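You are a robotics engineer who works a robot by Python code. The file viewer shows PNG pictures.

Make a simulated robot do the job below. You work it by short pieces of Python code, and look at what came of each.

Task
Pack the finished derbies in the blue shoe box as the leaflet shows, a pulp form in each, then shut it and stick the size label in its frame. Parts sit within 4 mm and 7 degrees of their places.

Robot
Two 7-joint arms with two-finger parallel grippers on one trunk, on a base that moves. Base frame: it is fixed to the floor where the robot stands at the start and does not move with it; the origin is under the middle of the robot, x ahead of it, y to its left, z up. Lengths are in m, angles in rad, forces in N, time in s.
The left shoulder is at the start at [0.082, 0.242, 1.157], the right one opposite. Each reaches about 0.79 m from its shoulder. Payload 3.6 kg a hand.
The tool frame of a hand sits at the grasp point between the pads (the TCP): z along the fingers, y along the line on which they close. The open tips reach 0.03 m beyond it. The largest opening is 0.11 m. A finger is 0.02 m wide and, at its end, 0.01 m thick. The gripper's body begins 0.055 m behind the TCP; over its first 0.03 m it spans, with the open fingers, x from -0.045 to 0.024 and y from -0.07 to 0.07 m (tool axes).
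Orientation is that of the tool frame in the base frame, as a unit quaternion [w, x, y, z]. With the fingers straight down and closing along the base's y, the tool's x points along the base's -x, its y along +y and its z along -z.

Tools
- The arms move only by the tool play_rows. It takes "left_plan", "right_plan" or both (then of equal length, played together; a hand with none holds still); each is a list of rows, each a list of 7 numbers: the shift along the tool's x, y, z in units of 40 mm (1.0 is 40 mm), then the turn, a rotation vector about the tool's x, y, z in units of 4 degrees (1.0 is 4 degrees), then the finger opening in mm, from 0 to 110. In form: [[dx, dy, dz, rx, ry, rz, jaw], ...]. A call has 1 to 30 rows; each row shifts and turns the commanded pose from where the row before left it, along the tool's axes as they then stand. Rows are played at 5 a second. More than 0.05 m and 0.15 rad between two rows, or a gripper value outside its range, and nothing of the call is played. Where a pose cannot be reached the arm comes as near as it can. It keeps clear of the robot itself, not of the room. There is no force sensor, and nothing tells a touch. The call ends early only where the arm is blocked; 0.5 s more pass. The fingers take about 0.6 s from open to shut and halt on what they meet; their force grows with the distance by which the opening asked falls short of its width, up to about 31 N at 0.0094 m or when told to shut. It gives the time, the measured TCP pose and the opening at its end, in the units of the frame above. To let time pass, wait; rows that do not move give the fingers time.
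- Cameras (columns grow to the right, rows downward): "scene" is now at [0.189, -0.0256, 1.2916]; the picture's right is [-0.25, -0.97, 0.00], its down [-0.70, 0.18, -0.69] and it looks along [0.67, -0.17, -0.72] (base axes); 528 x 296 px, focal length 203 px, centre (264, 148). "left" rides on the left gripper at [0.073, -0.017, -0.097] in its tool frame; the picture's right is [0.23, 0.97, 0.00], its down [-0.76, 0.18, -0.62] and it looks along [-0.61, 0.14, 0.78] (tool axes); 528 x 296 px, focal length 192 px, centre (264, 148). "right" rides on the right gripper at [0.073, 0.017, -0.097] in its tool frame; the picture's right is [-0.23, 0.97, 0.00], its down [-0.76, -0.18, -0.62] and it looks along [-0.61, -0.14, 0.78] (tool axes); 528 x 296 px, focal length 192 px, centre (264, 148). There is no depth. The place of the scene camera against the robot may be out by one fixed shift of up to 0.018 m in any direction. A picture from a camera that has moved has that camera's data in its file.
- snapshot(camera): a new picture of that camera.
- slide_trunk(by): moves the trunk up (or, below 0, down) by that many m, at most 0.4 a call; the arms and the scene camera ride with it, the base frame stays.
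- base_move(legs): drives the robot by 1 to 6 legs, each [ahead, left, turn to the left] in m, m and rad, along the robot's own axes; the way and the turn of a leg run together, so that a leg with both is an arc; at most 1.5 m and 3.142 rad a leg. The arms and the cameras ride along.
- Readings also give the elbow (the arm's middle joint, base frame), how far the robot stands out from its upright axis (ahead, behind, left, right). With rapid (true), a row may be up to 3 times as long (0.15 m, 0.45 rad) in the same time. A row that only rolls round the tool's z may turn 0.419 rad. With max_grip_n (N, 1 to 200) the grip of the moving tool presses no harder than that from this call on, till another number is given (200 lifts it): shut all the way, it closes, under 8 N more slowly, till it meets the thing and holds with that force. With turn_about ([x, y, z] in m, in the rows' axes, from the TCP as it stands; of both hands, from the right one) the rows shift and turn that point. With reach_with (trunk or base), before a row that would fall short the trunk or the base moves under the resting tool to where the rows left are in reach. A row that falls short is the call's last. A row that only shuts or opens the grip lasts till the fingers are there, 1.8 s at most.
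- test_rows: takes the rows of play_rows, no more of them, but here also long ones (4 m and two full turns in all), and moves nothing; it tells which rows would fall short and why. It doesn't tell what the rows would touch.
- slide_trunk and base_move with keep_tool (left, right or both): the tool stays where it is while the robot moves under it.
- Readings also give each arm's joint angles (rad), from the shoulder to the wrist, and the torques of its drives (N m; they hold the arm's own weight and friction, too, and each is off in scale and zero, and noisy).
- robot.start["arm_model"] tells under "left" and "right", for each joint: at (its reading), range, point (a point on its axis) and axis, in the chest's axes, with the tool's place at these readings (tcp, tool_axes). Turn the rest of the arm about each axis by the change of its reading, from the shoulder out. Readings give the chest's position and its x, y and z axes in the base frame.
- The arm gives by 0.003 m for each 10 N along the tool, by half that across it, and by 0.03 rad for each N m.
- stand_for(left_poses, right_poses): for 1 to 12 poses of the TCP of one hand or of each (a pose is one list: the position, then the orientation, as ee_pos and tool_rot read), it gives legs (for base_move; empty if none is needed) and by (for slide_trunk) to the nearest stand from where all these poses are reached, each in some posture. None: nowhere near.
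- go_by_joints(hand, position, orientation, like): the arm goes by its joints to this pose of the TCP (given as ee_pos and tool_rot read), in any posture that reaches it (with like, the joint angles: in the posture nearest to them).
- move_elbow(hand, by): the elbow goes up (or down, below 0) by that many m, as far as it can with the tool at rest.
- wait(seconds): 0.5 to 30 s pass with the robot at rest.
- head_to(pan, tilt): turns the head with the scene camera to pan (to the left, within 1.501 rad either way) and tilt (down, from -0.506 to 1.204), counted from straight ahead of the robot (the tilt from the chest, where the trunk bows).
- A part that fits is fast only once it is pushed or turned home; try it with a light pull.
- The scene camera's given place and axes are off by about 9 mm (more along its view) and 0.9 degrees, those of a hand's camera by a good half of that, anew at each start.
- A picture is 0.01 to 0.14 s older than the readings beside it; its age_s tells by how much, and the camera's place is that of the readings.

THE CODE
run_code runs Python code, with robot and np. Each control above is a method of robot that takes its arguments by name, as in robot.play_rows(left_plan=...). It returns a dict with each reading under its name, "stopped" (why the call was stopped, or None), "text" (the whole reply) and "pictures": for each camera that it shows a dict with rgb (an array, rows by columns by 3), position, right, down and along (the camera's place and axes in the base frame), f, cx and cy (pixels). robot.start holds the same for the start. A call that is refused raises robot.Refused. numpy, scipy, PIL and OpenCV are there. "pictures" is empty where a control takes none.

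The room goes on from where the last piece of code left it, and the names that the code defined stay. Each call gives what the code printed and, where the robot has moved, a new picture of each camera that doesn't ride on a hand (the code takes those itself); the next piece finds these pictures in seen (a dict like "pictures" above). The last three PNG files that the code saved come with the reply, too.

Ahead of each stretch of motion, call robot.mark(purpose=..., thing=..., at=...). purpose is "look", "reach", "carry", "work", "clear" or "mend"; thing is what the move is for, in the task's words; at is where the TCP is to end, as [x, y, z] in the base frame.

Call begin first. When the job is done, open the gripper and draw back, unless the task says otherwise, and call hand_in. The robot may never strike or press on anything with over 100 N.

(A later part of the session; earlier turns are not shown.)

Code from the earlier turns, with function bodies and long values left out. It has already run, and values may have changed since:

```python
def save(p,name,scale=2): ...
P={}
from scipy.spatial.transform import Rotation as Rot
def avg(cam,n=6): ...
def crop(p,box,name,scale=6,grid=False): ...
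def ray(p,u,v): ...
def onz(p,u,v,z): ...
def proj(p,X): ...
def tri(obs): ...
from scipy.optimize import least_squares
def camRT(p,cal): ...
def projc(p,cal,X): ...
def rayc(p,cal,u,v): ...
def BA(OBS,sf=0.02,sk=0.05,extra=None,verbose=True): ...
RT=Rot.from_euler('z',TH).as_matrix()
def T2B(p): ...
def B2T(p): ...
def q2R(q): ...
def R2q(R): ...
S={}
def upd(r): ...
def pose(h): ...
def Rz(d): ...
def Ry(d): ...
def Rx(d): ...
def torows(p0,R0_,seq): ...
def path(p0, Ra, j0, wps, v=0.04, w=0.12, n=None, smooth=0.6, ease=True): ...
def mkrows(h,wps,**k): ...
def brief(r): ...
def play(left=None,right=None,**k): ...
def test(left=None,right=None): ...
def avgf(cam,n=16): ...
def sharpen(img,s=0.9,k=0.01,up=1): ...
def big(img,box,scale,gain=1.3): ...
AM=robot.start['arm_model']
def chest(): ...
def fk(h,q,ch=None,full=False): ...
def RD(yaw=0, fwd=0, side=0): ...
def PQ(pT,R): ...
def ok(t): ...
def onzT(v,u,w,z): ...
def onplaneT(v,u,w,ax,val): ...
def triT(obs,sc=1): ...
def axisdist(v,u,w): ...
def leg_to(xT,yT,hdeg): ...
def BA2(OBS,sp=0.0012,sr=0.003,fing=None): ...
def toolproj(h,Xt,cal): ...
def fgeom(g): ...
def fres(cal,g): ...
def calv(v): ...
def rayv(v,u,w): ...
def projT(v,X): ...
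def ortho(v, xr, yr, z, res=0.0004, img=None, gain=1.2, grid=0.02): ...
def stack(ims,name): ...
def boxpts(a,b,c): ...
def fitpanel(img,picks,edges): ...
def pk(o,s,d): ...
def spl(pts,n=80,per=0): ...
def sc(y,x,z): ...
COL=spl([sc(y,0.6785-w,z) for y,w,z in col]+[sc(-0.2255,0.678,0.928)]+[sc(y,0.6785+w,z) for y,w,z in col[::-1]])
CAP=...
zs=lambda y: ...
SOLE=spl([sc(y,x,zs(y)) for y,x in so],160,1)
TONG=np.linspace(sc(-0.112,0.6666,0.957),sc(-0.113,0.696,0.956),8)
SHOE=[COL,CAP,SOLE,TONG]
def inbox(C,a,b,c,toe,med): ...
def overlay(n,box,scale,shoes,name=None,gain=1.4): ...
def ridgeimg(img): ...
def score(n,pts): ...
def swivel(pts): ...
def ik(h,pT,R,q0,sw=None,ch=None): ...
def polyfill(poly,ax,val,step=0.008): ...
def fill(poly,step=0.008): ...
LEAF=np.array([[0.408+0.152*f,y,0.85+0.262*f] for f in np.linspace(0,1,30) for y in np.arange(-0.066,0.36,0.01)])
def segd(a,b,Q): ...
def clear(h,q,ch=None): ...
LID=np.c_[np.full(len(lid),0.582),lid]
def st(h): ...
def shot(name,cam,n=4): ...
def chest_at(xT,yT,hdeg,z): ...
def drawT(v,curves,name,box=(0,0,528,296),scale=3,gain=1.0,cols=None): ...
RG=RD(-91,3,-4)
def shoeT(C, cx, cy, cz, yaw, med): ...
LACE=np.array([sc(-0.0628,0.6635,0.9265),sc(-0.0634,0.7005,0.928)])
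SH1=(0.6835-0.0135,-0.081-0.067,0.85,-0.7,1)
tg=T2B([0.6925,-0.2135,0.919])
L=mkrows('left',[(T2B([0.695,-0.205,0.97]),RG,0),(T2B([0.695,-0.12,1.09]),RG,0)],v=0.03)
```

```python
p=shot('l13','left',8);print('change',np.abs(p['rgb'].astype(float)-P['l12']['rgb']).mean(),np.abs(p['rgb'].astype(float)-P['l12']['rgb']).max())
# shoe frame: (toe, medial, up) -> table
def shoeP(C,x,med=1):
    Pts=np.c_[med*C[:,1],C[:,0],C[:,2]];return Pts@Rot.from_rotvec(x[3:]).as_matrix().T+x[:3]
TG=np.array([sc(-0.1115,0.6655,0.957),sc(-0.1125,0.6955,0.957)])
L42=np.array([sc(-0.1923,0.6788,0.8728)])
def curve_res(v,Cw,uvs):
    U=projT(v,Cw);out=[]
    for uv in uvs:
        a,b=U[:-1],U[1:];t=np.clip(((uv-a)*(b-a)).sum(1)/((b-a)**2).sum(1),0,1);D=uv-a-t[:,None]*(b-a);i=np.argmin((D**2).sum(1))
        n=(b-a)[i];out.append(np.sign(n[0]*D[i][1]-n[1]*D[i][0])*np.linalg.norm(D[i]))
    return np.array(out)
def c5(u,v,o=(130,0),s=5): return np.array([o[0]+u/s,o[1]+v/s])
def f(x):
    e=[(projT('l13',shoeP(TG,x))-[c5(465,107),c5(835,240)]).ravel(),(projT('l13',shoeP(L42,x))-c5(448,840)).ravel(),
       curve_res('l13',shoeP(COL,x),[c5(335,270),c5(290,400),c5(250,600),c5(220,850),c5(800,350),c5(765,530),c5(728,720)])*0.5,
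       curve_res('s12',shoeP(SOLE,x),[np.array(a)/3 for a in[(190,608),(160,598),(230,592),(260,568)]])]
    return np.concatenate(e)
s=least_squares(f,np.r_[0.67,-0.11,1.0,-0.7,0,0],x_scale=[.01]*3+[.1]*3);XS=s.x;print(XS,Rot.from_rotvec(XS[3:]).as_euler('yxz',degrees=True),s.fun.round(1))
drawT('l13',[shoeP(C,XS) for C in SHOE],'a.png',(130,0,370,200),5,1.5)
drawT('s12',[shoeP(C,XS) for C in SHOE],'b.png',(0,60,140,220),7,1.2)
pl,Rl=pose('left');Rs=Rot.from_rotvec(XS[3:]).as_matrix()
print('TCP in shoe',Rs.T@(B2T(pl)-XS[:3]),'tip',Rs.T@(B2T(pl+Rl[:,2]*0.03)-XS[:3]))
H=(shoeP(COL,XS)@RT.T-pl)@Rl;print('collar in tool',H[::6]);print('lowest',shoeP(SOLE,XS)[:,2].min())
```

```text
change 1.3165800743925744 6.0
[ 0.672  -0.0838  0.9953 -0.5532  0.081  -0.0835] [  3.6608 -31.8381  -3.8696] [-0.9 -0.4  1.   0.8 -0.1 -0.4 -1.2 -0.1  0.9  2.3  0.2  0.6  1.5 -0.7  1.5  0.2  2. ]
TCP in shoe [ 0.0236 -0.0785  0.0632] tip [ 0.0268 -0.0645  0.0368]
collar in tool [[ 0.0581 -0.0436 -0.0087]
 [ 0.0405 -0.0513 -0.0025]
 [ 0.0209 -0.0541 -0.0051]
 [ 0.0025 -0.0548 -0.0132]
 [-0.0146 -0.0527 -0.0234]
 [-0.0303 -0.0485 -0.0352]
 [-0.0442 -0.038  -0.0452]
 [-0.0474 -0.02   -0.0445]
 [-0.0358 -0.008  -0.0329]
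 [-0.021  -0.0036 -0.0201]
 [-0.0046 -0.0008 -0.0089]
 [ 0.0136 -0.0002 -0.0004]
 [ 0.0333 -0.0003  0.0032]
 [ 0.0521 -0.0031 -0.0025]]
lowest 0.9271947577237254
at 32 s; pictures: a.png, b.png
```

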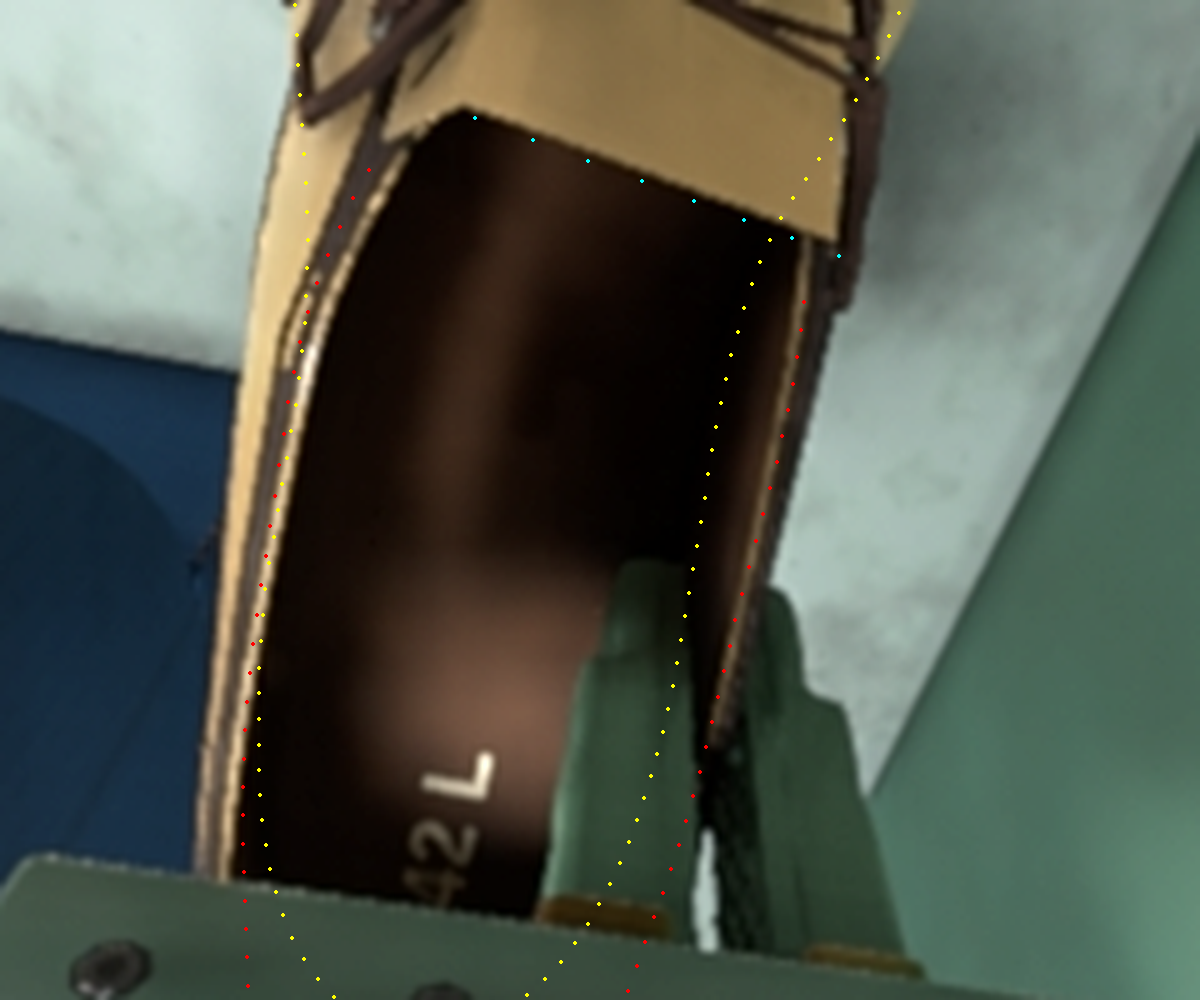

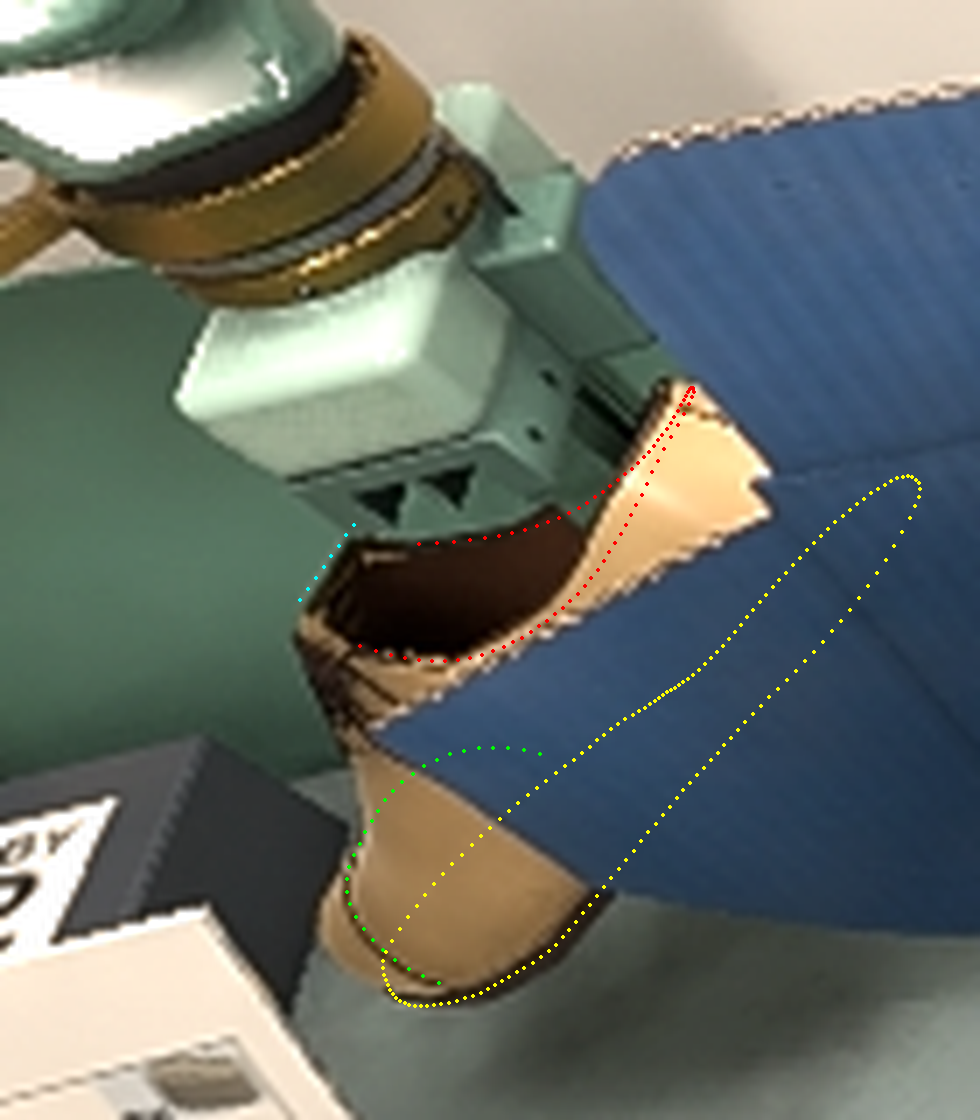

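```python
def inhand(h,x):
    p,R=pose(h);Rs=RT@Rot.from_rotvec(x[3:]).as_matrix();return R.T@(T2B(x[:3])-p),R.T@Rs
IH=inhand('left',XS)
def Rshoe(yaw,pitch=0,roll=0): return RT@Rz(yaw)@Rx(pitch)@Ry(roll)
def hand_for(IH,pT,Rs):
    R=Rs@IH[1].T;return T2B(pT)-R@IH[0],R
CLOUD=np.concatenate([COL[::3],CAP[::3],SOLE[::3],TONG,SOLE[::3]*[1,1,0],np.array([[0.1,0,0.04],[0.03,0,0.07]])])
def cloudL(med): return np.c_[med*CLOUD[:,1],CLOUD[:,0],CLOUD[:,2]]
def boxgrid(x,y,z,st=0.012):
    g=np.array([(a,b,c) for a in np.linspace(*x,max(2,int((x[1]-x[0])/st)+1)) for b in np.linspace(*y,max(2,int((y[1]-y[0])/st)+1)) for c in np.linspace(*z,max(2,int((z[1]-z[0])/st)+1))]);return g
def handcloud(h,jaw=0.01):
    sg=1 if h=='left' else -1;w=max(0.056,jaw/2+0.016)
    return np.r_[boxgrid((-0.024,0.024),(-w,w),(-0.072,-0.053)),boxgrid((-0.024,0.026),(-0.057,0.057),(-0.105,-0.072)),boxgrid((-0.045,-0.024),(-0.03,0.05),(-0.13,-0.056)),boxgrid((0.06,0.1),(-0.017*sg-0.022,-0.017*sg+0.022),(-0.13,-0.088)),
        boxgrid((-0.01,0.01),(jaw/2,jaw/2+0.01),(-0.05,0.03),0.008),boxgrid((-0.01,0.01),(-jaw/2-0.01,-jaw/2),(-0.05,0.03),0.008),boxgrid((-0.035,0.035),(-0.035,0.035),(-0.2,-0.11),0.02)]
from scipy.spatial import cKDTree
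BOX=np.r_[boxgrid((0.369,0.583),(-0.2,-0.192),(0.85,0.963),0.006),boxgrid((0.369,0.583),(-0.546,-0.538),(0.85,0.963),0.006),boxgrid((0.369,0.372),(-0.546,-0.192),(0.85,0.963),0.006),boxgrid((0.58,0.583),(-0.546,-0.192),(0.85,0.963),0.006)]
def sim(h,seq,IH=None,med=1,q0=None,ch=None,every=1,sw=None):
    q=np.array(S[h+'_joint angles'] if q0 is None else q0);tl=cKDTree(np.r_[LID,LEAF]);tb=cKDTree(BOX)
    for i,(p,R,j) in enumerate(seq):
        q,e=ik(h,B2T(p),R,q,sw,ch)
        if i%every and i!=len(seq)-1: continue
        H=B2T(handcloud(h,j/1000)@R.T+p);c,el=clear(h,q,ch)
        s='%2d %s e%.1f q%s sw%d arm lid%s leaf%s hand %.3f box %.3f wall %.3f'%(i,B2T(p).round(3),e,q.round(2),swivel(fk(h,q,ch,True)[2]),c['lid'],c['leaf'][:2],tl.query(H)[0].min(),tb.query(H)[0].min(),0.86-H[:,0].max())
        if IH is not None:
            C=B2T((cloudL(med)@IH[1].T+IH[0])@R.T+p);s+=' shoe %.3f box %.3f wall %.3f'%(tl.query(C)[0].min(),tb.query(C)[0].min(),0.86-C[:,0].max())
        print(s)
    return q
def hp(pT,yaw,pitch,roll=3): return (T2B(pT),hand_for(IH,[0,0,0],Rshoe(yaw,pitch,roll))[1],0)
pf,Rf=hand_for(IH,[0.527,-0.369,0.853],Rshoe(-180,0,2));print(B2T(pf),B2T(Rf.T).T)
wps=[hp([0.685,-0.03,1.20],-15,-28),hp([0.63,0.02,1.26],-55,-15),hp([0.55,0.04,1.26],-100,-5),hp([0.47,0.0,1.25],-150,0),hp([0.46,-0.12,1.22],-172,0),hp([0.48,-0.26,1.13],-180,0,2),(pf+T2B([-0.008,0,0.135]),Rf,0)]
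p,R=pose('left');seq=path(p,R,0,wps,v=0.035,w=0.13);print(len(seq))
qe=sim('left',seq+[(pf,Rf,0)],IH,every=2)
```

```text
[ 0.5012 -0.2905  0.9153] [[ 0.0603 -0.9953 -0.0763]
 [-0.8834 -0.0176 -0.4683]
 [ 0.4647  0.0956 -0.8803]]
35
 0 [ 0.696 -0.108  1.104] e0.0 q[ 1.97  0.6  -2.    1.46  2.32 -1.53 -0.39] sw69 arm lid[0.306 0.164 0.115] leaf[0.251 0.21 ] hand 0.057 box 0.168 wall 0.110 shoe 0.044 box 0.117 wall 0.131
 2 [ 0.69  -0.064  1.158] e0.0 q[ 2.08  0.69 -1.99  1.47  2.41 -1.69 -0.49] sw71 arm lid[0.337 0.211 0.142] leaf[0.28  0.249] hand 0.096 box 0.225 wall 0.114 shoe 0.035 box 0.182 wall 0.127
 4 [ 0.681 -0.027  1.204] e0.0 q[ 2.17  0.76 -1.98  1.47  2.48 -1.84 -0.61] sw74 arm lid[0.358 0.255 0.181] leaf[0.303 0.281] hand 0.121 box 0.277 wall 0.123 shoe 0.057 box 0.239 wall 0.119
 6 [ 0.661 -0.009  1.226] e0.0 q[ 2.22  0.85 -1.93  1.59  2.45 -1.91 -0.78] sw78 arm lid[0.372 0.267 0.194] leaf[0.315 0.294] hand 0.123 box 0.301 wall 0.145 shoe 0.066 box 0.259 wall 0.099
 8 [0.642 0.009 1.247] e0.0 q[ 2.26  0.94 -1.88  1.69  2.42 -1.99 -0.97] sw82 arm lid[0.383 0.284 0.212] leaf[0.325 0.306] hand 0.126 box 0.323 wall 0.163 shoe 0.080 box 0.287 wall 0.079
10 [0.62  0.022 1.26 ] e0.0 q[ 2.28  1.04 -1.82  1.81  2.4  -2.02 -1.17] sw88 arm lid[0.392 0.301 0.225] leaf[0.331 0.313] hand 0.128 box 0.337 wall 0.177 shoe 0.090 box 0.309 wall 0.065
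12 [0.594 0.029 1.26 ] e0.0 q[ 2.26  1.18 -1.74  1.94  2.37 -2.   -1.41] sw93 arm lid[0.399 0.315 0.228] leaf[0.335 0.313] hand 0.120 box 0.339 wall 0.201 shoe 0.088 box 0.317 wall 0.061
14 [0.569 0.035 1.26 ] e0.0 q[ 2.25  1.3  -1.68  2.05  2.37 -1.96 -1.68] sw98 arm lid[0.404 0.335 0.236] leaf[0.343 0.316] hand 0.116 box 0.342 wall 0.229 shoe 0.085 box 0.315 wall 0.070
16 [0.544 0.037 1.259] e0.0 q[ 2.25  1.41 -1.63  2.12  2.42 -1.92 -1.97] sw102 arm lid[0.406 0.355 0.244] leaf[0.354 0.321] hand 0.116 box 0.342 wall 0.250 shoe 0.082 box 0.292 wall 0.093
18 [0.52  0.025 1.256] e0.0 q[ 2.24  1.47 -1.6   2.17  2.5  -1.88 -2.23] sw105 arm lid[0.406 0.364 0.244] leaf[0.362 0.324] hand 0.117 box 0.333 wall 0.269 shoe 0.078 box 0.259 wall 0.128
20 [0.496 0.013 1.253] e0.0 q[ 2.23  1.52 -1.59  2.21  2.61 -1.86 -2.49] sw106 arm lid[0.406 0.37  0.245] leaf[0.368 0.325] hand 0.123 box 0.324 wall 0.293 shoe 0.050 box 0.233 wall 0.176
22 [ 0.473 -0.001  1.25 ] e0.0 q[ 2.23  1.55 -1.59  2.24  2.71 -1.86 -2.72] sw106 arm lid[0.406 0.37  0.245] leaf[0.372 0.324] hand 0.131 box 0.313 wall 0.320 shoe 0.022 box 0.223 wall 0.230
24 [ 0.465 -0.059  1.235] e0.0 q[ 2.18  1.43 -1.6   2.32  2.68 -1.7  -2.86] sw99 arm lid[0.406 0.319 0.212] leaf[0.352 0.31 ] hand 0.126 box 0.272 wall 0.333 shoe 0.004 box 0.208 wall 0.271
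26 [ 0.461 -0.125  1.215] e0.0 q[ 2.09  1.22 -1.61  2.36  2.59 -1.52 -2.95] sw92 arm lid[0.397 0.256 0.166] leaf[0.319 0.288] hand 0.117 box 0.229 wall 0.338 shoe 0.026 box 0.189 wall 0.303
28 [ 0.469 -0.184  1.179] e0.0 q[ 1.98  1.02 -1.63  2.36  2.37 -1.34 -2.91] sw86 arm lid[0.372 0.19  0.123] leaf[0.281 0.25 ] hand 0.063 box 0.184 wall 0.328 shoe 0.026 box 0.153 wall 0.304
30 [ 0.477 -0.242  1.142] e0.0 q[ 1.87  0.79 -1.67  2.29  2.18 -1.22 -2.87] sw83 arm lid[0.328 0.128 0.099] leaf[0.242 0.215] hand 0.039 box 0.154 wall 0.317 shoe 0.025 box 0.115 wall 0.303
32 [ 0.487 -0.277  1.086] e0.0 q[ 1.74  0.66 -1.73  2.21  1.97 -1.13 -2.85] sw83 arm lid[0.281 0.084 0.083] leaf[0.2   0.166] hand 0.029 box 0.122 wall 0.306 shoe 0.018 box 0.061 wall 0.295
34 [ 0.493 -0.29   1.05 ] e0.0 q[ 1.65  0.6  -1.76  2.15  1.86 -1.09 -2.86] sw84 arm lid[0.254 0.075 0.075] leaf[0.175 0.136] hand 0.023 box 0.097 wall 0.300 shoe 0.012 box 0.028 wall 0.290
35 [ 0.501 -0.29   0.915] e0.4 q[ 1.88  0.17 -2.55  1.94  1.55 -0.15 -2.98] sw41 arm lid[0.206 0.06  0.067] leaf[0.213 0.1  ] hand 0.015 box 0.012 wall 0.292 shoe 0.036 box 0.003 wall 0.282
at 32 s; pictures: none, as the robot has not moved
```

```python
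for pitch in(0,-8,-16):
    Rf_=hand_for(IH,[0,0,0],Rshoe(-180,pitch,2))[1]
    for sw in(100,90,80,70,60):
        qq,e=ik('left',[0.501,-0.293,0.917],Rf_,[1.4,0.4,-1.8,1.9,1.6,-1.0,-2.7],sw);print(pitch,sw,round(swivel(fk('left',qq,full=True)[2])),qq.round(2),round(e,2),clear('left',qq))
```

```text
0 100 89 [ 1.33  0.54 -1.82  1.94  1.54 -0.96 -2.98] 2.1 ({'lid': array([0.209, 0.069, 0.069]), 'leaf': array([0.112, 0.054, 0.142])}, array([0.467, 0.066, 1.174]))
0 90 81 [ 1.44  0.51 -1.95  1.94  1.54 -0.84 -2.98] 1.72 ({'lid': array([0.204, 0.068, 0.068]), 'leaf': array([0.119, 0.056, 0.141])}, array([0.478, 0.059, 1.199]))
0 80 74 [ 1.54  0.47 -2.08  1.94  1.54 -0.71 -2.98] 1.37 ({'lid': array([0.201, 0.067, 0.068]), 'leaf': array([0.133, 0.059, 0.141])}, array([0.489, 0.048, 1.225]))
0 70 66 [ 1.64  0.41 -2.21  1.94  1.55 -0.57 -2.98] 1.04 ({'lid': array([0.201, 0.064, 0.068]), 'leaf': array([0.152, 0.067, 0.141])}, array([0.498, 0.032, 1.251]))
0 60 58 [ 1.74  0.34 -2.33  1.94  1.55 -0.43 -2.98] 0.75 ({'lid': array([0.204, 0.062, 0.067]), 'leaf': array([0.174, 0.079, 0.141])}, array([0.504, 0.012, 1.277]))
-8 100 100 [ 1.18  0.5  -1.62  1.92  1.59 -1.33 -2.86] 0.0 ({'lid': array([0.198, 0.066, 0.066]), 'leaf': array([0.101, 0.054, 0.165])}, array([0.459, 0.052, 1.139]))
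-8 90 90 [ 1.34  0.48 -1.8   1.92  1.6  -1.16 -2.87] 0.0 ({'lid': array([0.189, 0.066, 0.066]), 'leaf': array([0.105, 0.056, 0.165])}, array([0.476, 0.047, 1.175]))
-8 80 80 [ 1.48  0.44 -1.97  1.92  1.61 -0.99 -2.87] 0.0 ({'lid': array([0.185, 0.065, 0.066]), 'leaf': array([0.12 , 0.062, 0.165])}, array([0.491, 0.036, 1.21 ]))
-8 70 70 [ 1.62  0.37 -2.13  1.92  1.62 -0.81 -2.88] 0.0 ({'lid': array([0.187, 0.062, 0.066]), 'leaf': array([0.145, 0.076, 0.165])}, array([0.501, 0.019, 1.245]))
-8 60 60 [ 1.73  0.29 -2.28  1.92  1.64 -0.64 -2.9 ] 0.0 ({'lid': array([0.194, 0.06 , 0.066]), 'leaf': array([0.173, 0.093, 0.165])}, array([ 0.508, -0.003,  1.277]))
-16 100 100 [ 1.22  0.42 -1.63  1.88  1.65 -1.51 -2.74] 0.0 ({'lid': array([0.173, 0.066, 0.066]), 'leaf': array([0.093, 0.053, 0.191])}, array([0.471, 0.029, 1.144]))
-16 90 90 [ 1.36  0.4  -1.8   1.88  1.66 -1.33 -2.75] 0.0 ({'lid': array([0.166, 0.066, 0.066]), 'leaf': array([0.1  , 0.057, 0.191])}, array([0.486, 0.024, 1.179]))
-16 80 80 [ 1.5   0.36 -1.96  1.88  1.68 -1.16 -2.77] 0.0 ({'lid': array([0.167, 0.062, 0.066]), 'leaf': array([0.119, 0.07 , 0.191])}, array([0.499, 0.013, 1.215]))
-16 70 70 [ 1.63  0.3  -2.11  1.88  1.7  -0.99 -2.79] 0.0 ({'lid': array([0.173, 0.059, 0.066]), 'leaf': array([0.147, 0.09 , 0.191])}, array([ 0.508, -0.004,  1.249]))
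-16 60 60 [ 1.74  0.22 -2.25  1.88  1.73 -0.81 -2.82] 0.0 ({'lid': array([0.186, 0.058, 0.066]), 'leaf': array([0.176, 0.112, 0.191])}, array([ 0.512, -0.026,  1.281]))
at 32 s; pictures: none, as the robot has not moved
```

```python
wps=[hp([0.69,-0.03,1.21],-12,-28),hp([0.62,0.04,1.275],-55,-15),hp([0.53,0.07,1.275],-100,-6),hp([0.455,0.03,1.265],-150,-4),hp([0.44,-0.10,1.245],-171,-6),hp([0.455,-0.22,1.18],-178,-10,2),hp([0.48,-0.29,1.10],-180,-14,2)]
p,R=pose('left');seq=path(p,R,0,wps,v=0.042,w=0.14,n=30);print(len(seq))
qe=sim('left',seq,IH,every=2)
L=torows(p,R,seq);print(np.abs(np.array(L)).max(0),max(np.linalg.norm(a[3:6]) for a in L)*np.radians(4));t=test(L)
```

```text
30
 0 [ 0.696 -0.105  1.109] e0.0 q[ 1.98  0.6  -2.    1.46  2.33 -1.54 -0.39] sw69 arm lid[0.308 0.167 0.117] leaf[0.254 0.214] hand 0.059 box 0.173 wall 0.109 shoe 0.045 box 0.122 wall 0.131
 2 [ 0.692 -0.053  1.179] e0.0 q[ 2.12  0.69 -1.99  1.44  2.46 -1.75 -0.49] sw72 arm lid[0.344 0.23  0.161] leaf[0.291 0.265] hand 0.110 box 0.248 wall 0.112 shoe 0.041 box 0.206 wall 0.126
 4 [ 0.675 -0.015  1.224] e0.0 q[ 2.21  0.79 -1.97  1.49  2.49 -1.89 -0.64] sw76 arm lid[0.366 0.27  0.197] leaf[0.314 0.295] hand 0.133 box 0.298 wall 0.129 shoe 0.070 box 0.258 wall 0.115
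 6 [0.649 0.011 1.248] e0.0 q[ 2.27  0.91 -1.92  1.62  2.47 -1.99 -0.85] sw81 arm lid[0.382 0.29  0.217] leaf[0.327 0.309] hand 0.131 box 0.327 wall 0.160 shoe 0.080 box 0.288 wall 0.096
 8 [0.622 0.037 1.272] e0.0 q[ 2.32  1.03 -1.85  1.74  2.46 -2.09 -1.08] sw87 arm lid[0.393 0.318 0.243] leaf[0.338 0.322] hand 0.139 box 0.356 wall 0.178 shoe 0.100 box 0.325 wall 0.080
10 [0.59  0.05  1.275] e0.0 q[ 2.32  1.19 -1.77  1.89  2.45 -2.09 -1.34] sw94 arm lid[0.401 0.339 0.253] leaf[0.343 0.324] hand 0.133 box 0.363 wall 0.205 shoe 0.100 box 0.341 wall 0.075
12 [0.557 0.061 1.275] e0.0 q[ 2.32  1.34 -1.69  2.01  2.47 -2.08 -1.64] sw101 arm lid[0.405 0.364 0.265] leaf[0.352 0.329] hand 0.131 box 0.370 wall 0.239 shoe 0.098 box 0.341 wall 0.085
14 [0.525 0.067 1.274] e0.0 q[ 2.33  1.47 -1.65  2.08  2.54 -2.07 -1.96] sw107 arm lid[0.406 0.39  0.278] leaf[0.365 0.336] hand 0.134 box 0.373 wall 0.266 shoe 0.094 box 0.316 wall 0.112
16 [0.5   0.054 1.271] e0.0 q[ 2.34  1.53 -1.63  2.13  2.65 -2.06 -2.23] sw109 arm lid[0.406 0.399 0.278] leaf[0.372 0.339] hand 0.138 box 0.363 wall 0.286 shoe 0.087 box 0.275 wall 0.152
18 [0.474 0.04  1.268] e0.0 q[ 2.34  1.57 -1.62  2.16  2.78 -2.08 -2.48] sw111 arm lid[0.406 0.402 0.279] leaf[0.376 0.341] hand 0.146 box 0.351 wall 0.311 shoe 0.056 box 0.240 wall 0.208
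20 [0.453 0.009 1.262] e3.9 q[ 2.95  1.54 -2.25  2.23  2.84 -2.01 -2.71] sw107 arm lid[0.406 0.381 0.264] leaf[0.378 0.34 ] hand 0.154 box 0.328 wall 0.338 shoe 0.023 box 0.220 wall 0.266
22 [ 0.443 -0.077  1.248] e0.0 q[ 2.79  1.28 -2.19  2.34  2.79 -1.64 -2.95] sw88 arm lid[0.406 0.311 0.218] leaf[0.386 0.335] hand 0.152 box 0.277 wall 0.356 shoe 0.033 box 0.208 wall 0.311
24 [ 0.447 -0.157  1.214] e0.0 q[ 2.52  0.98 -2.04  2.37  2.62 -1.34 -2.98] sw73 arm lid[0.4   0.232 0.154] leaf[0.366 0.301] hand 0.097 box 0.222 wall 0.349 shoe 0.045 box 0.173 wall 0.323
26 [ 0.459 -0.23   1.168] e0.0 q[ 2.34  0.66 -2.01  2.3   2.42 -1.12 -2.93] sw63 arm lid[0.371 0.155 0.118] leaf[0.342 0.274] hand 0.058 box 0.175 wall 0.335 shoe 0.043 box 0.121 wall 0.321
28 [ 0.476 -0.28   1.111] e0.0 q[ 2.2   0.41 -2.05  2.17  2.25 -1.01 -2.88] sw58 arm lid[0.315 0.1   0.094] leaf[0.312 0.247] hand 0.039 box 0.140 wall 0.317 shoe 0.028 box 0.059 wall 0.306
29 [ 0.48 -0.29  1.1 ] e0.0 q[ 2.17  0.36 -2.06  2.14  2.23 -0.99 -2.87] sw58 arm lid[0.301 0.093 0.09 ] leaf[0.305 0.243] hand 0.036 box 0.136 wall 0.314 shoe 0.025 box 0.046 wall 0.303
[0.8112 0.6028 0.9606 0.8202 0.4465 2.0474 0.    ] 0.1473561235400143
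30 rows: every row is in reach
at 32 s; pictures: scene
```

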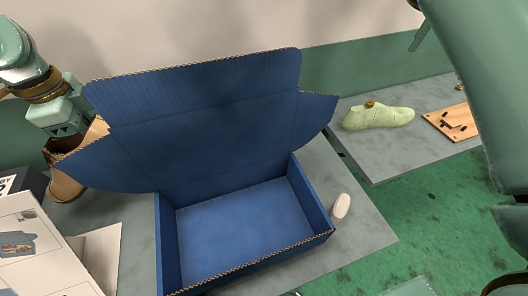

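```python
robot.mark(purpose='carry',thing='left derby',at=list(T2B([0.501,-0.293,0.917])))
L=mkrows('left',wps[:3],v=0.04,w=0.135)
r=play(L);st('left')
shot('l14','left',8);shot('s14','scene',4)
def shoe_from_hand(h,IH):
    p,R=pose(h);return np.r_[B2T(p+R@IH[0]),Rot.from_matrix(RT.T@R@IH[1]).as_rotvec()]
x=shoe_from_hand('left',IH)
drawT('l14',[shoeP(C,x) for C in SHOE],'a.png',(130,0,370,200),5,1.5)
save(P['l14'],'b.png',3)
```

```text
t 36.0 stopped None
left T [0.5305 0.0693 1.2766] open 0.0059 q [2.241, 1.454, -1.55, 2.072, 2.532, -2.107, -1.88] elbT [0.2569 0.2372 1.3094]
right T [ 0.5741 -0.8729  1.1985] open 0.1101 q [1.976, 0.155, 1.616, 1.183, 0.45, 2.227, -0.721] elbT [ 0.4889 -0.6272  1.369 ]
["left joints allow a turn about the tool's z of: [1.047, -4.887]"]
left swivel 108 ({'lid': array([0.406, 0.388, 0.279]), 'leaf': array([0.361, 0.334, 0.222])}, array([0.257, 0.237, 1.308]))
at 36 s; pictures: scene, a.png, b.png
```

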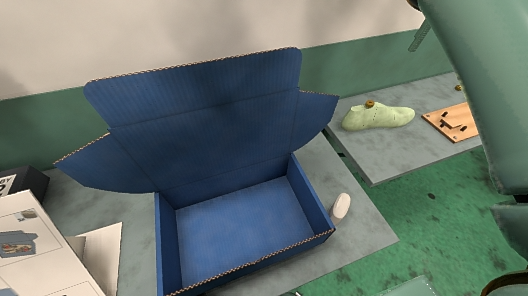

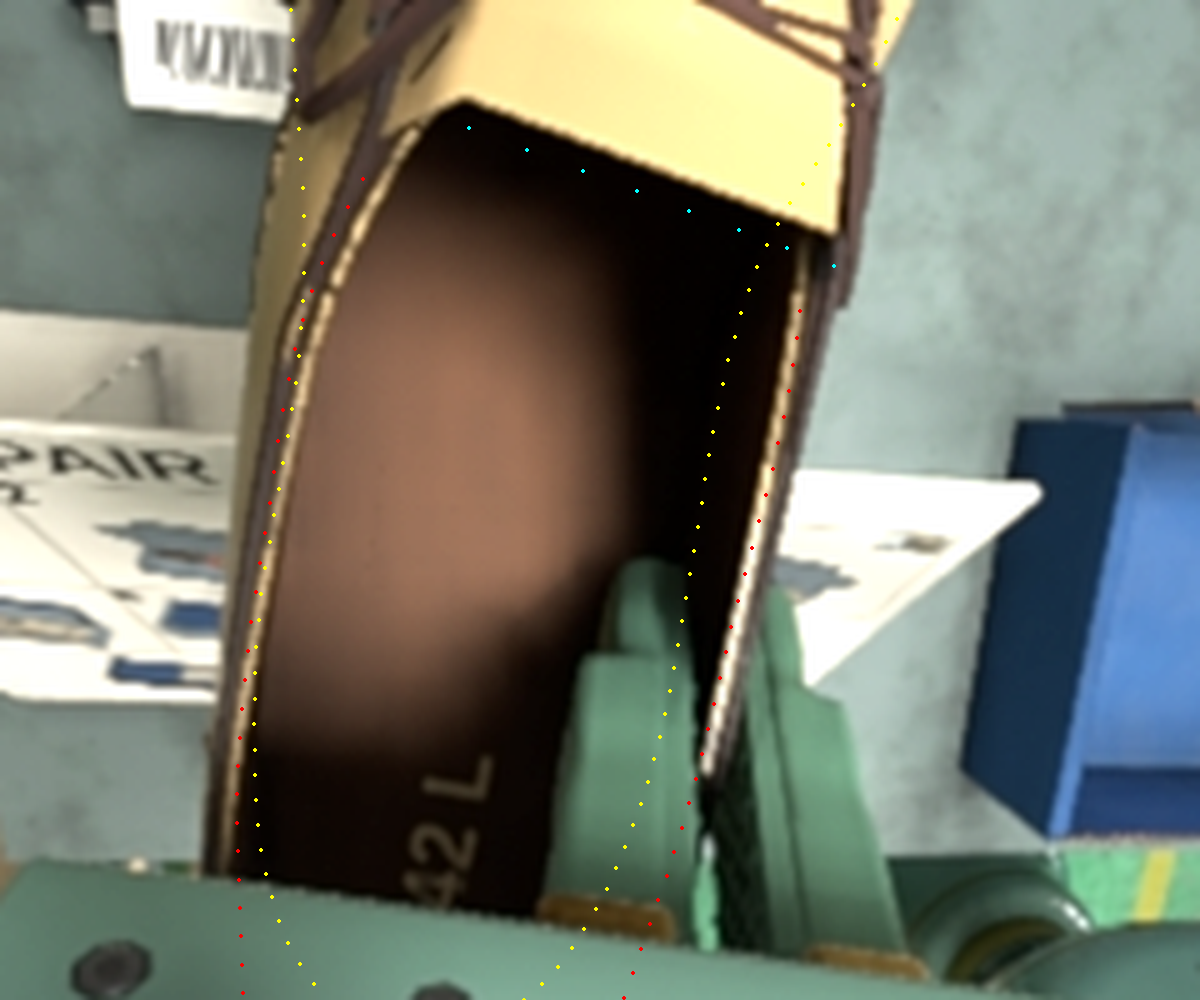

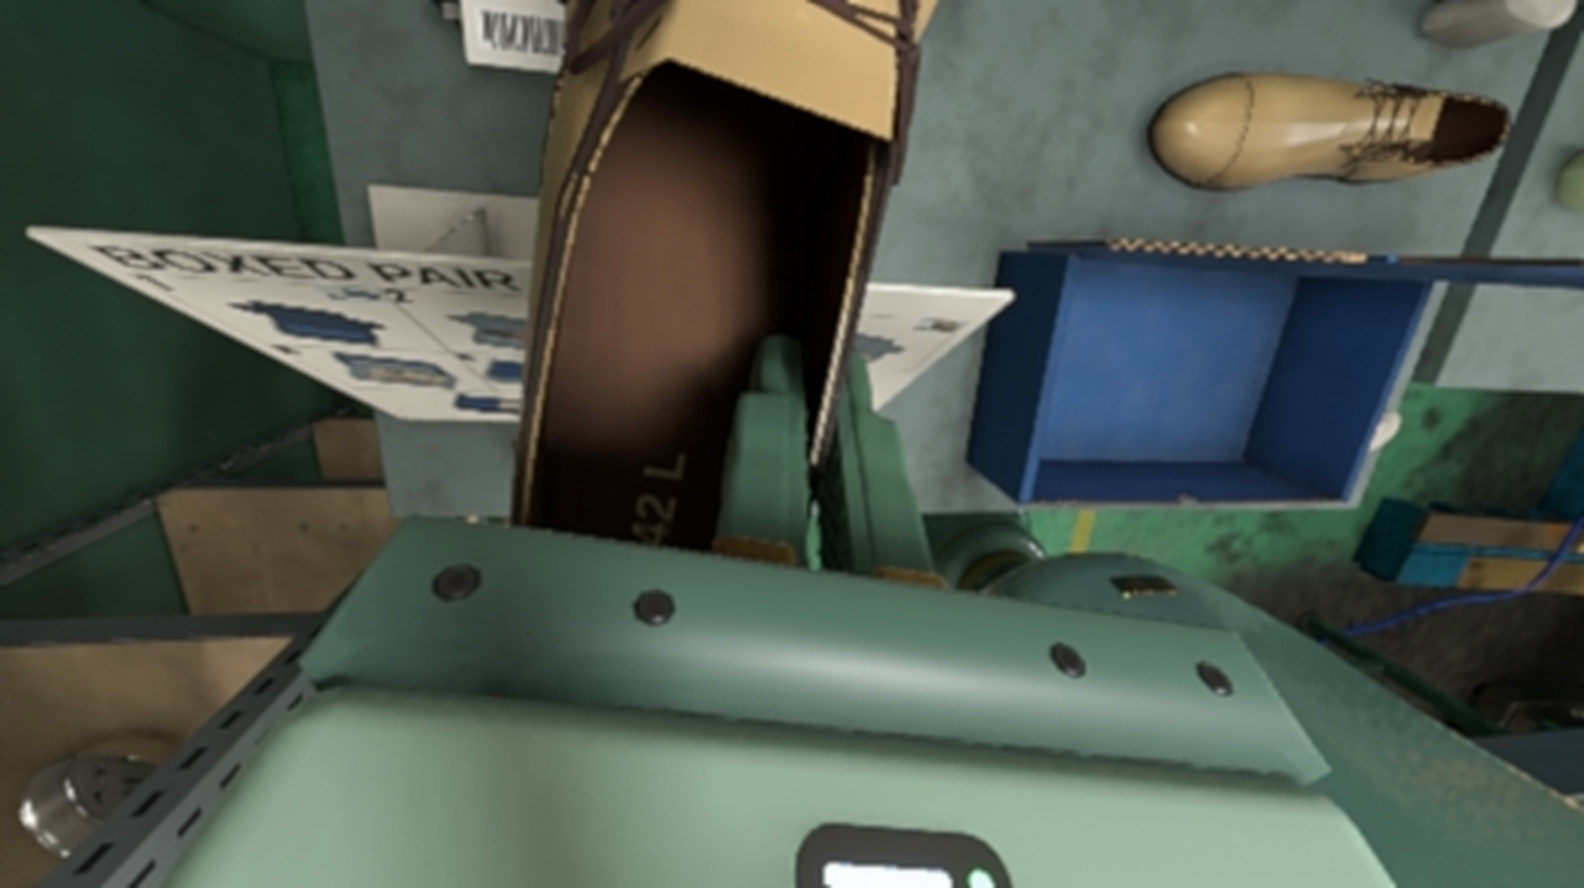

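```python
L=mkrows('left',wps[3:],v=0.04,w=0.135)
t=test(L)
if ok(t):
    r=play(L);st('left')
    r=upd(robot.head_to(pan=-0.2,tilt=1.0))
    shot('l15','left',8);shot('s15','scene',6)
    x=shoe_from_hand('left',IH);print(x)
    drawT('s15',[shoeP(C,x) for C in SHOE],'a.png')
    save(P['l15'],'b.png',3)
```

```text
18 rows: every row is in reach
t 41.4 stopped None
left T [ 0.4704 -0.2631  1.13  ] open 0.0059 q [-1.129, 2.564, 1.395, 2.236, 2.251, -1.339, -2.679] elbT [0.4678 0.0753 1.3542]
right T [ 0.5737 -0.8737  1.1983] open 0.1101 q [2.009, 0.157, 1.611, 1.178, 0.415, 2.246, -0.731] elbT [ 0.4874 -0.6304  1.3613]
['left hand out of reach, approached as far as the arm can: row 17 (row 17: joint 1, 2 at its end (1 is at the shoulder); short by 0.028 m and 0.017 rad)', "left joints allow a turn about the tool's z of: [0.349, -5.585]"]
left swivel 76 ({'lid': array([0.304, 0.117, 0.103]), 'leaf': array([0.257, 0.233, 0.213])}, array([0.467, 0.075, 1.352]))
[ 0.4982 -0.3256  1.0525  0.0709  0.3412 -3.1163]
at 43 s; pictures: scene, a.png, b.png
```

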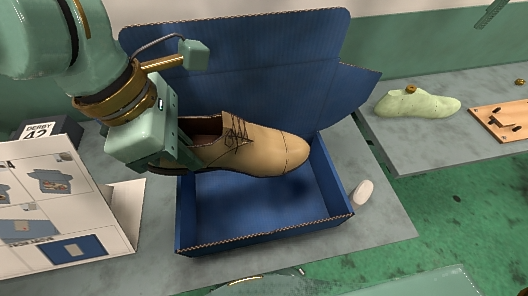

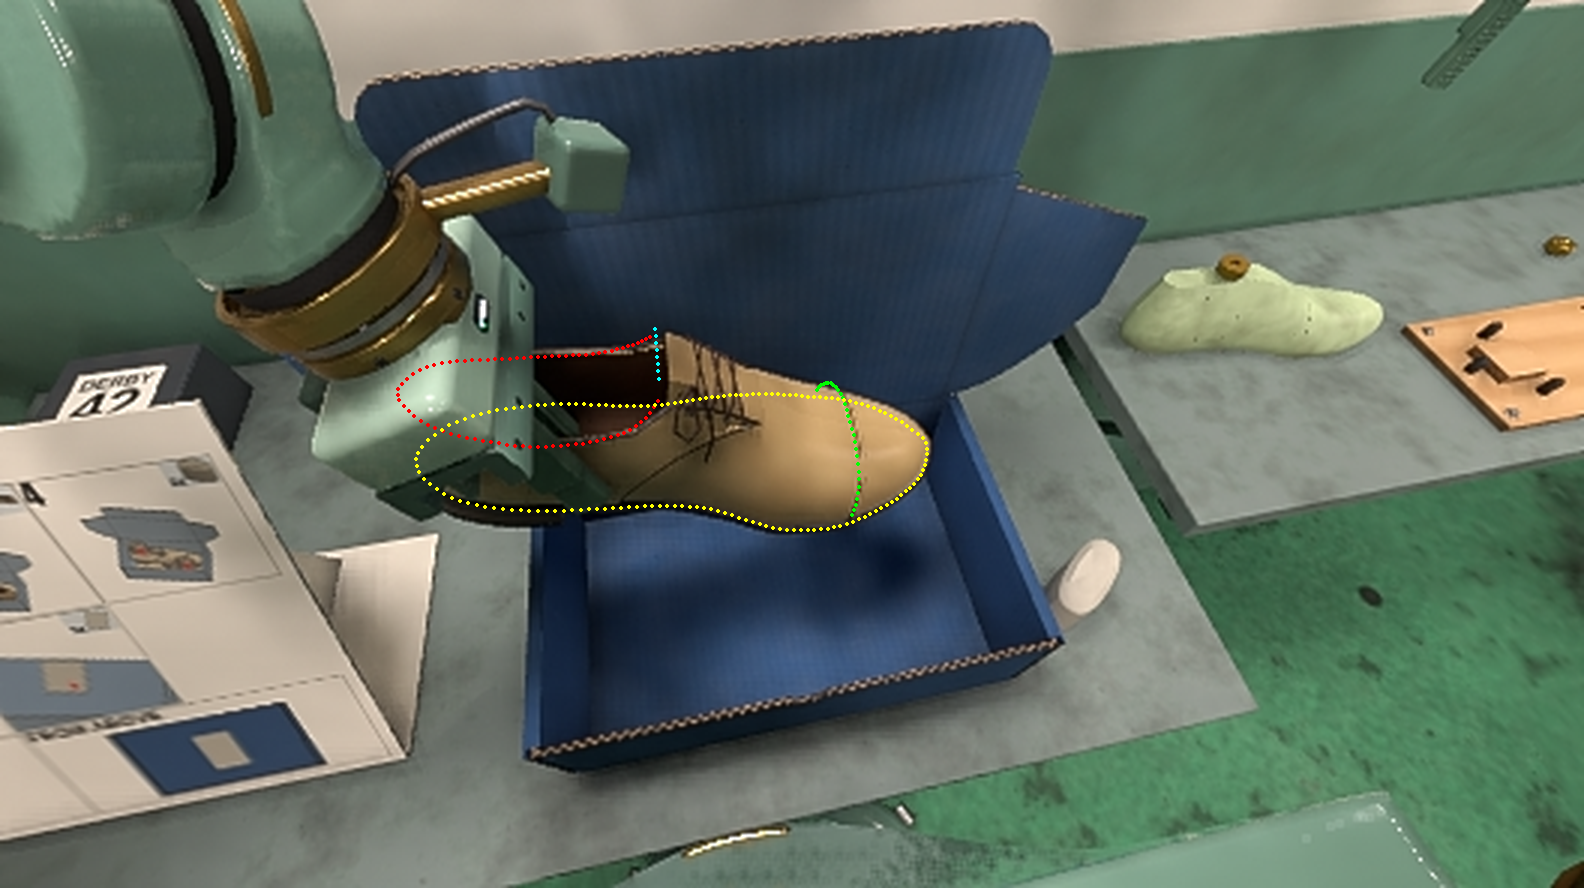

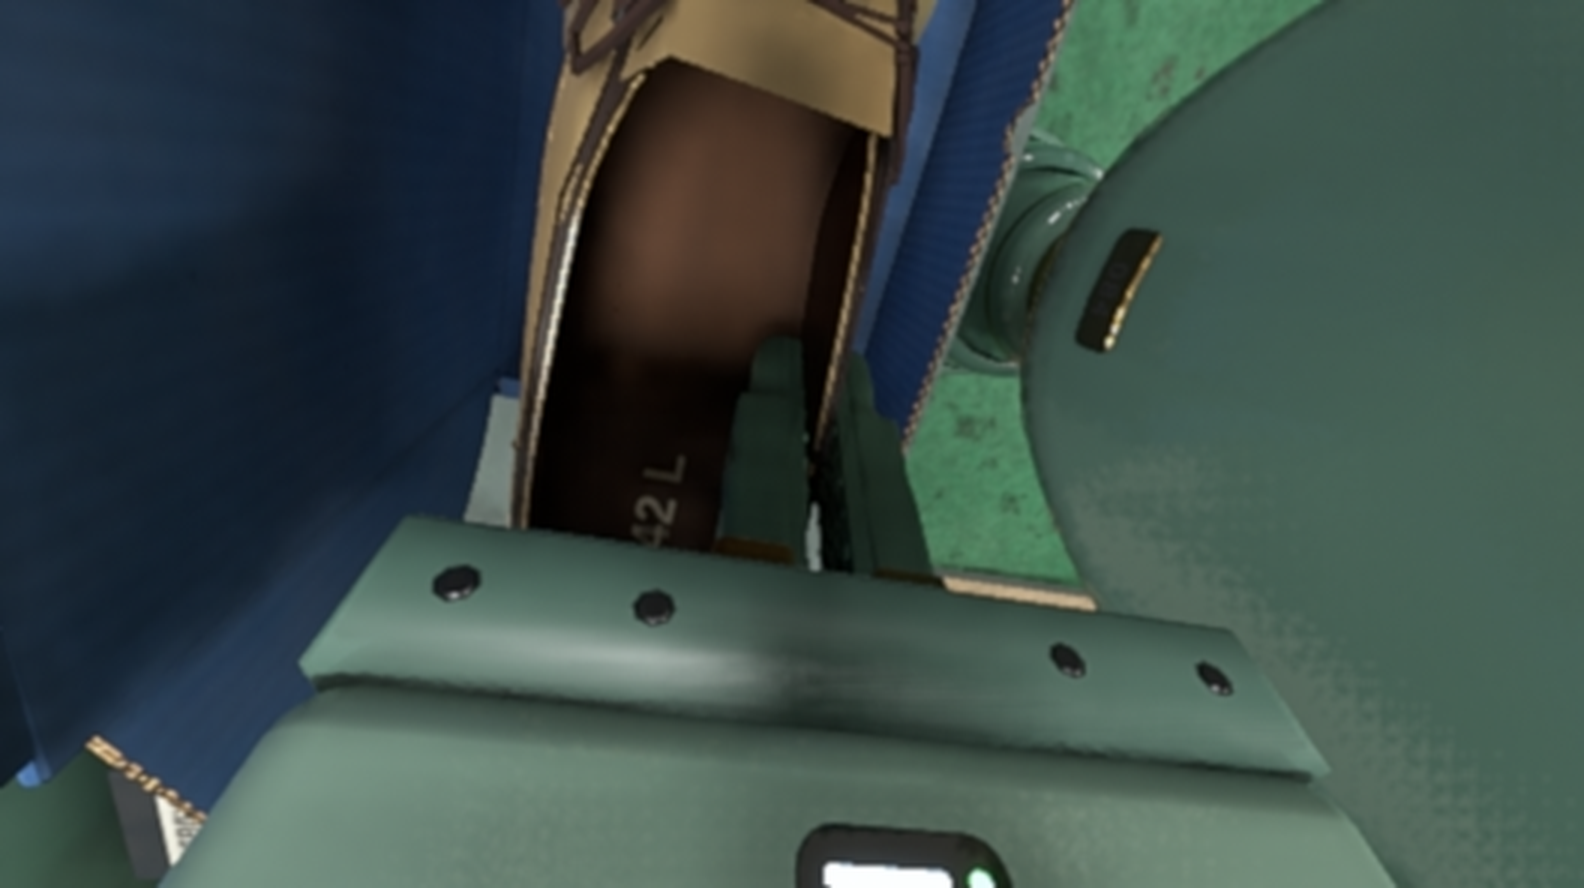

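```python
rg=np.array(AM['left']['range']);qc=S['left_joint angles']
def best(h,pT,R,q0,ch,sws):
    out=[];rg=np.array(AM[h]['range'])
    for sw in sws:
        qq,e=ik(h,pT,R,q0,sw,ch)
        if e<0.5:
            c,el=clear(h,qq,ch);out.append((min((qq-rg[:,0]).min(),(rg[:,1]-qq).min()),round(swivel(fk(h,qq,ch,True)[2])),qq.round(2),c['lid'][1],c['leaf'][:2].min()))
    return max(out,key=lambda a:a[0]) if out else None
Rf_=hand_for(IH,[0,0,0],Rshoe(-180,-18,2))[1]
for yb,hd in((-0.45,0),(-0.50,0),(-0.40,-8),(-0.44,-8),(-0.31,-20),(-0.37,-15)):
    for z in(1.19,1.13):
        ch=chest_at(0.151,yb,hd,z);print(yb,hd,z,best('left',[0.501,-0.295,0.917],Rf_,qc,ch,(80,72,64,56,48)))
print(S['trunk travel left (down, up)'],S['stands out'])
```

```text
-0.45 0 1.19 (np.float64(0.04557758548341617), 64, array([-1.1 ,  2.41,  0.88,  2.27,  1.85, -1.04, -2.96]), np.float64(0.066), np.float64(0.106))
-0.45 0 1.13 (np.float64(0.13255453727187483), 72, array([-1.01,  2.3 ,  1.07,  2.38,  2.04, -1.27, -2.87]), np.float64(0.066), np.float64(0.082))
-0.5 0 1.19 None
-0.5 0 1.13 (np.float64(0.029406543158345455), 80, array([-1.12,  2.07,  1.2 ,  2.4 ,  2.09, -1.46, -2.96]), np.float64(0.066), np.float64(0.095))
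-0.4 -8 1.19 (np.float64(0.0769181078801715), 56, array([-0.98,  2.49,  0.72,  2.35,  1.73, -0.87, -2.74]), np.float64(0.053), np.float64(0.114))
-0.4 -8 1.13 (np.float64(0.05194734998635031), 56, array([-0.72,  2.45,  0.75,  2.46,  1.96, -0.93, -2.78]), np.float64(0.057), np.float64(0.108))
-0.44 -8 1.19 (np.float64(0.12116127915271013), 56, array([-0.91,  2.35,  0.62,  2.39,  1.73, -0.88, -2.87]), np.float64(0.062), np.float64(0.117))
-0.44 -8 1.13 None
-0.31 -20 1.19 (np.float64(0.04376071210342447), 64, array([-1.11,  2.46,  0.88,  2.39,  1.63, -1.02, -2.35]), np.float64(0.021), np.float64(0.1))
-0.31 -20 1.13 None
-0.37 -15 1.19 (np.float64(0.09017040885991534), 56, array([-0.96,  2.45,  0.68,  2.42,  1.62, -0.86, -2.56]), np.float64(0.04), np.float64(0.114))
-0.37 -15 1.13 None
[-0.376, 0.387] [0.498, 0.324, 0.453, 0.679]
at 43 s; pictures: none, as the robot has not moved
```

```python
pl,Rl=pose('left');plT=B2T(pl)
cp,cR=chest()
for uv in[(1022,385),(1100,180),(1090,600)]:
    o,d=rayv('l15',uv[0]/3,uv[1]/3);n=np.cross(d,cR[:,2]);n/=np.linalg.norm(n);t=np.linalg.lstsq(np.c_[d,-cR[:,2]],cp-o,rcond=None)[0];print('chest radius',abs((o-cp)@n),B2T(o+d*t[0]))
for nm,yb,hd,z,dz in(('base first',-0.38,-2,1.265,0),('base first',-0.44,-4,1.265,0),('then trunk',-0.44,-4,1.15,-0.115),('trunk first',-0.31,0,1.15,-0.115),('trunk first keep',-0.31,0,1.15,0),('both keep',-0.44,-4,1.15,0)):
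    print(nm,best('left',plT+[0,0,dz],Rl,qc,chest_at(0.151,yb,hd,z),(95,88,80,72,64,56,48)))
ch=chest_at(0.151,-0.44,-4,1.15)
for pitch in(-12,-18,-24):
  for sw in(80,70,60,50):
    print(pitch,best('left',[0.501,-0.295,0.917],hand_for(IH,[0,0,0],Rshoe(-180,pitch,2))[1],qc,ch,(sw,)))
qr=S['right_joint angles']
for sw in(-80,-60,-45):
    print('right',best('right',[0.735,-0.53,0.92],RD(90,3),qr,ch,(sw,)))
```

```text
chest radius 0.10658053742530664 [ 0.1735 -0.2106  0.7493]
chest radius 0.09293705774625731 [ 0.1641 -0.4001  0.7218]
chest radius 0.1826848095185534 [ 0.2665 -0.1605  1.0233]
base first (np.float64(0.11009662931090958), 72, array([-0.94,  2.31,  1.17,  2.35,  2.3 , -1.26, -2.89]), np.float64(0.116), np.float64(0.246))
base first (np.float64(0.025301700118195214), 80, array([-0.92,  2.02,  1.14,  2.42,  2.35, -1.44, -2.98]), np.float64(0.116), np.float64(0.241))
then trunk None
trunk first None
trunk first keep None
both keep None
-12 (np.float64(0.020000000000000684), 76, array([-1.13,  2.15,  1.08,  2.42,  1.91, -1.2 , -2.91]), np.float64(0.067), np.float64(0.071))
-12 (np.float64(0.05253564007669631), 70, array([-0.99,  2.2 ,  0.92,  2.42,  1.9 , -1.08, -2.95]), np.float64(0.067), np.float64(0.079))
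-12 (np.float64(0.020000000000005347), 65, array([-0.9 ,  2.24,  0.82,  2.42,  1.9 , -0.99, -2.98]), np.float64(0.067), np.float64(0.087))
-12 (np.float64(0.020000000000000462), 65, array([-0.9 ,  2.25,  0.81,  2.42,  1.9 , -0.98, -2.98]), np.float64(0.067), np.float64(0.088))
-18 (np.float64(0.02000000000001223), 75, array([-1.13,  2.22,  1.11,  2.41,  1.94, -1.31, -2.79]), np.float64(0.066), np.float64(0.07))
-18 (np.float64(0.1052320738408925), 70, array([-1.01,  2.27,  0.97,  2.41,  1.93, -1.2 , -2.83]), np.float64(0.066), np.float64(0.081))
-18 (np.float64(0.09778700147117902), 60, array([-0.84,  2.37,  0.77,  2.41,  1.93, -1.  , -2.9 ]), np.float64(0.066), np.float64(0.106))
-18 (np.float64(0.02000000000000135), 51, array([-0.72,  2.48,  0.62,  2.41,  1.94, -0.82, -2.98]), np.float64(0.066), np.float64(0.128))
-24 (np.float64(0.02000000000000024), 75, array([-1.13,  2.3 ,  1.12,  2.39,  1.99, -1.42, -2.68]), np.float64(0.063), np.float64(0.071))
-24 (np.float64(0.11287350561548637), 70, array([-1.04,  2.34,  1.02,  2.39,  1.98, -1.33, -2.72]), np.float64(0.063), np.float64(0.084))
-24 (np.float64(0.1219902634216683), 60, array([-0.87,  2.43,  0.82,  2.39,  1.97, -1.12, -2.8 ]), np.float64(0.063), np.float64(0.113))
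-24 (np.float64(0.0200000000001328), 50, array([-0.74,  2.55,  0.67,  2.39,  1.97, -0.93, -2.88]), np.float64(0.064), np.float64(0.142))
right None
right None
right None
at 43 s; pictures: none, as the robot has not moved
```

```python
Rf_=hand_for(IH,[0,0,0],Rshoe(-180,-20,2))[1]
def fmt(b): return None if b is None else '%.2f sw%d %s lid %.3f leaf %.3f'%b
for xb in(0.151,0.11,0.07):
  for yb,hd in((-0.42,-5),(-0.46,-6),(-0.46,-12)):
    print(xb,yb,hd,'now',fmt(best('left',plT,Rl,qc,chest_at(xb,yb,hd,1.265),(85,75,65,55))))
    for z in(1.22,1.16):
        print('     ',z,fmt(best('left',[0.501,-0.295,0.917],Rf_,qc,chest_at(xb,yb,hd,z),(72,64,56,48))))
```

```text
0.151 -0.42 -5 now 0.03 sw75 [-0.82  2.1   1.04  2.43  2.33 -1.33 -2.97] lid 0.116 leaf 0.246
      1.22 0.04 sw56 [-1.1   2.53  0.73  2.25  1.71 -0.89 -2.82] lid 0.059 leaf 0.124
      1.16 0.13 sw64 [-0.98  2.4   0.89  2.38  1.89 -1.1  -2.77] lid 0.060 leaf 0.094
0.151 -0.46 -6 now 0.03 sw85 [-0.93  1.87  1.17  2.45  2.38 -1.55 -2.98] lid 0.116 leaf 0.237
      1.22 0.08 sw56 [-1.05  2.37  0.64  2.3   1.69 -0.9  -2.92] lid 0.066 leaf 0.127
      1.16 0.08 sw64 [-0.88  2.24  0.76  2.43  1.89 -1.11 -2.88] lid 0.066 leaf 0.102
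0.151 -0.46 -12 now None
      1.22 0.13 sw48 [-0.89  2.34  0.4   2.39  1.56 -0.75 -2.85] lid 0.058 leaf 0.141
      1.16 None
0.11 -0.42 -5 now 0.02 sw81 [-1.04  2.11  1.25  2.27  2.35 -1.47 -2.98] lid 0.116 leaf 0.241
      1.22 None
      1.16 0.08 sw64 [-0.99  2.41  0.91  2.23  1.99 -1.12 -2.92] lid 0.066 leaf 0.105
0.11 -0.46 -6 now None
      1.22 None
      1.16 0.05 sw72 [-1.07  2.18  0.99  2.28  1.99 -1.29 -2.96] lid 0.066 leaf 0.100
0.11 -0.46 -12 now 0.02 sw89 [-0.93  1.76  1.18  2.38  2.4  -1.65 -2.98] lid 0.116 leaf 0.234
      1.22 None
      1.16 0.08 sw72 [-0.95  2.02  0.85  2.38  1.95 -1.29 -2.93] lid 0.066 leaf 0.096
0.07 -0.42 -5 now None
      1.22 None
      1.16 None
0.07 -0.46 -6 now None
      1.22 None
      1.16 None
0.07 -0.46 -12 now None
      1.22 None
      1.16 None
at 43 s; pictures: none, as the robot has not moved
```

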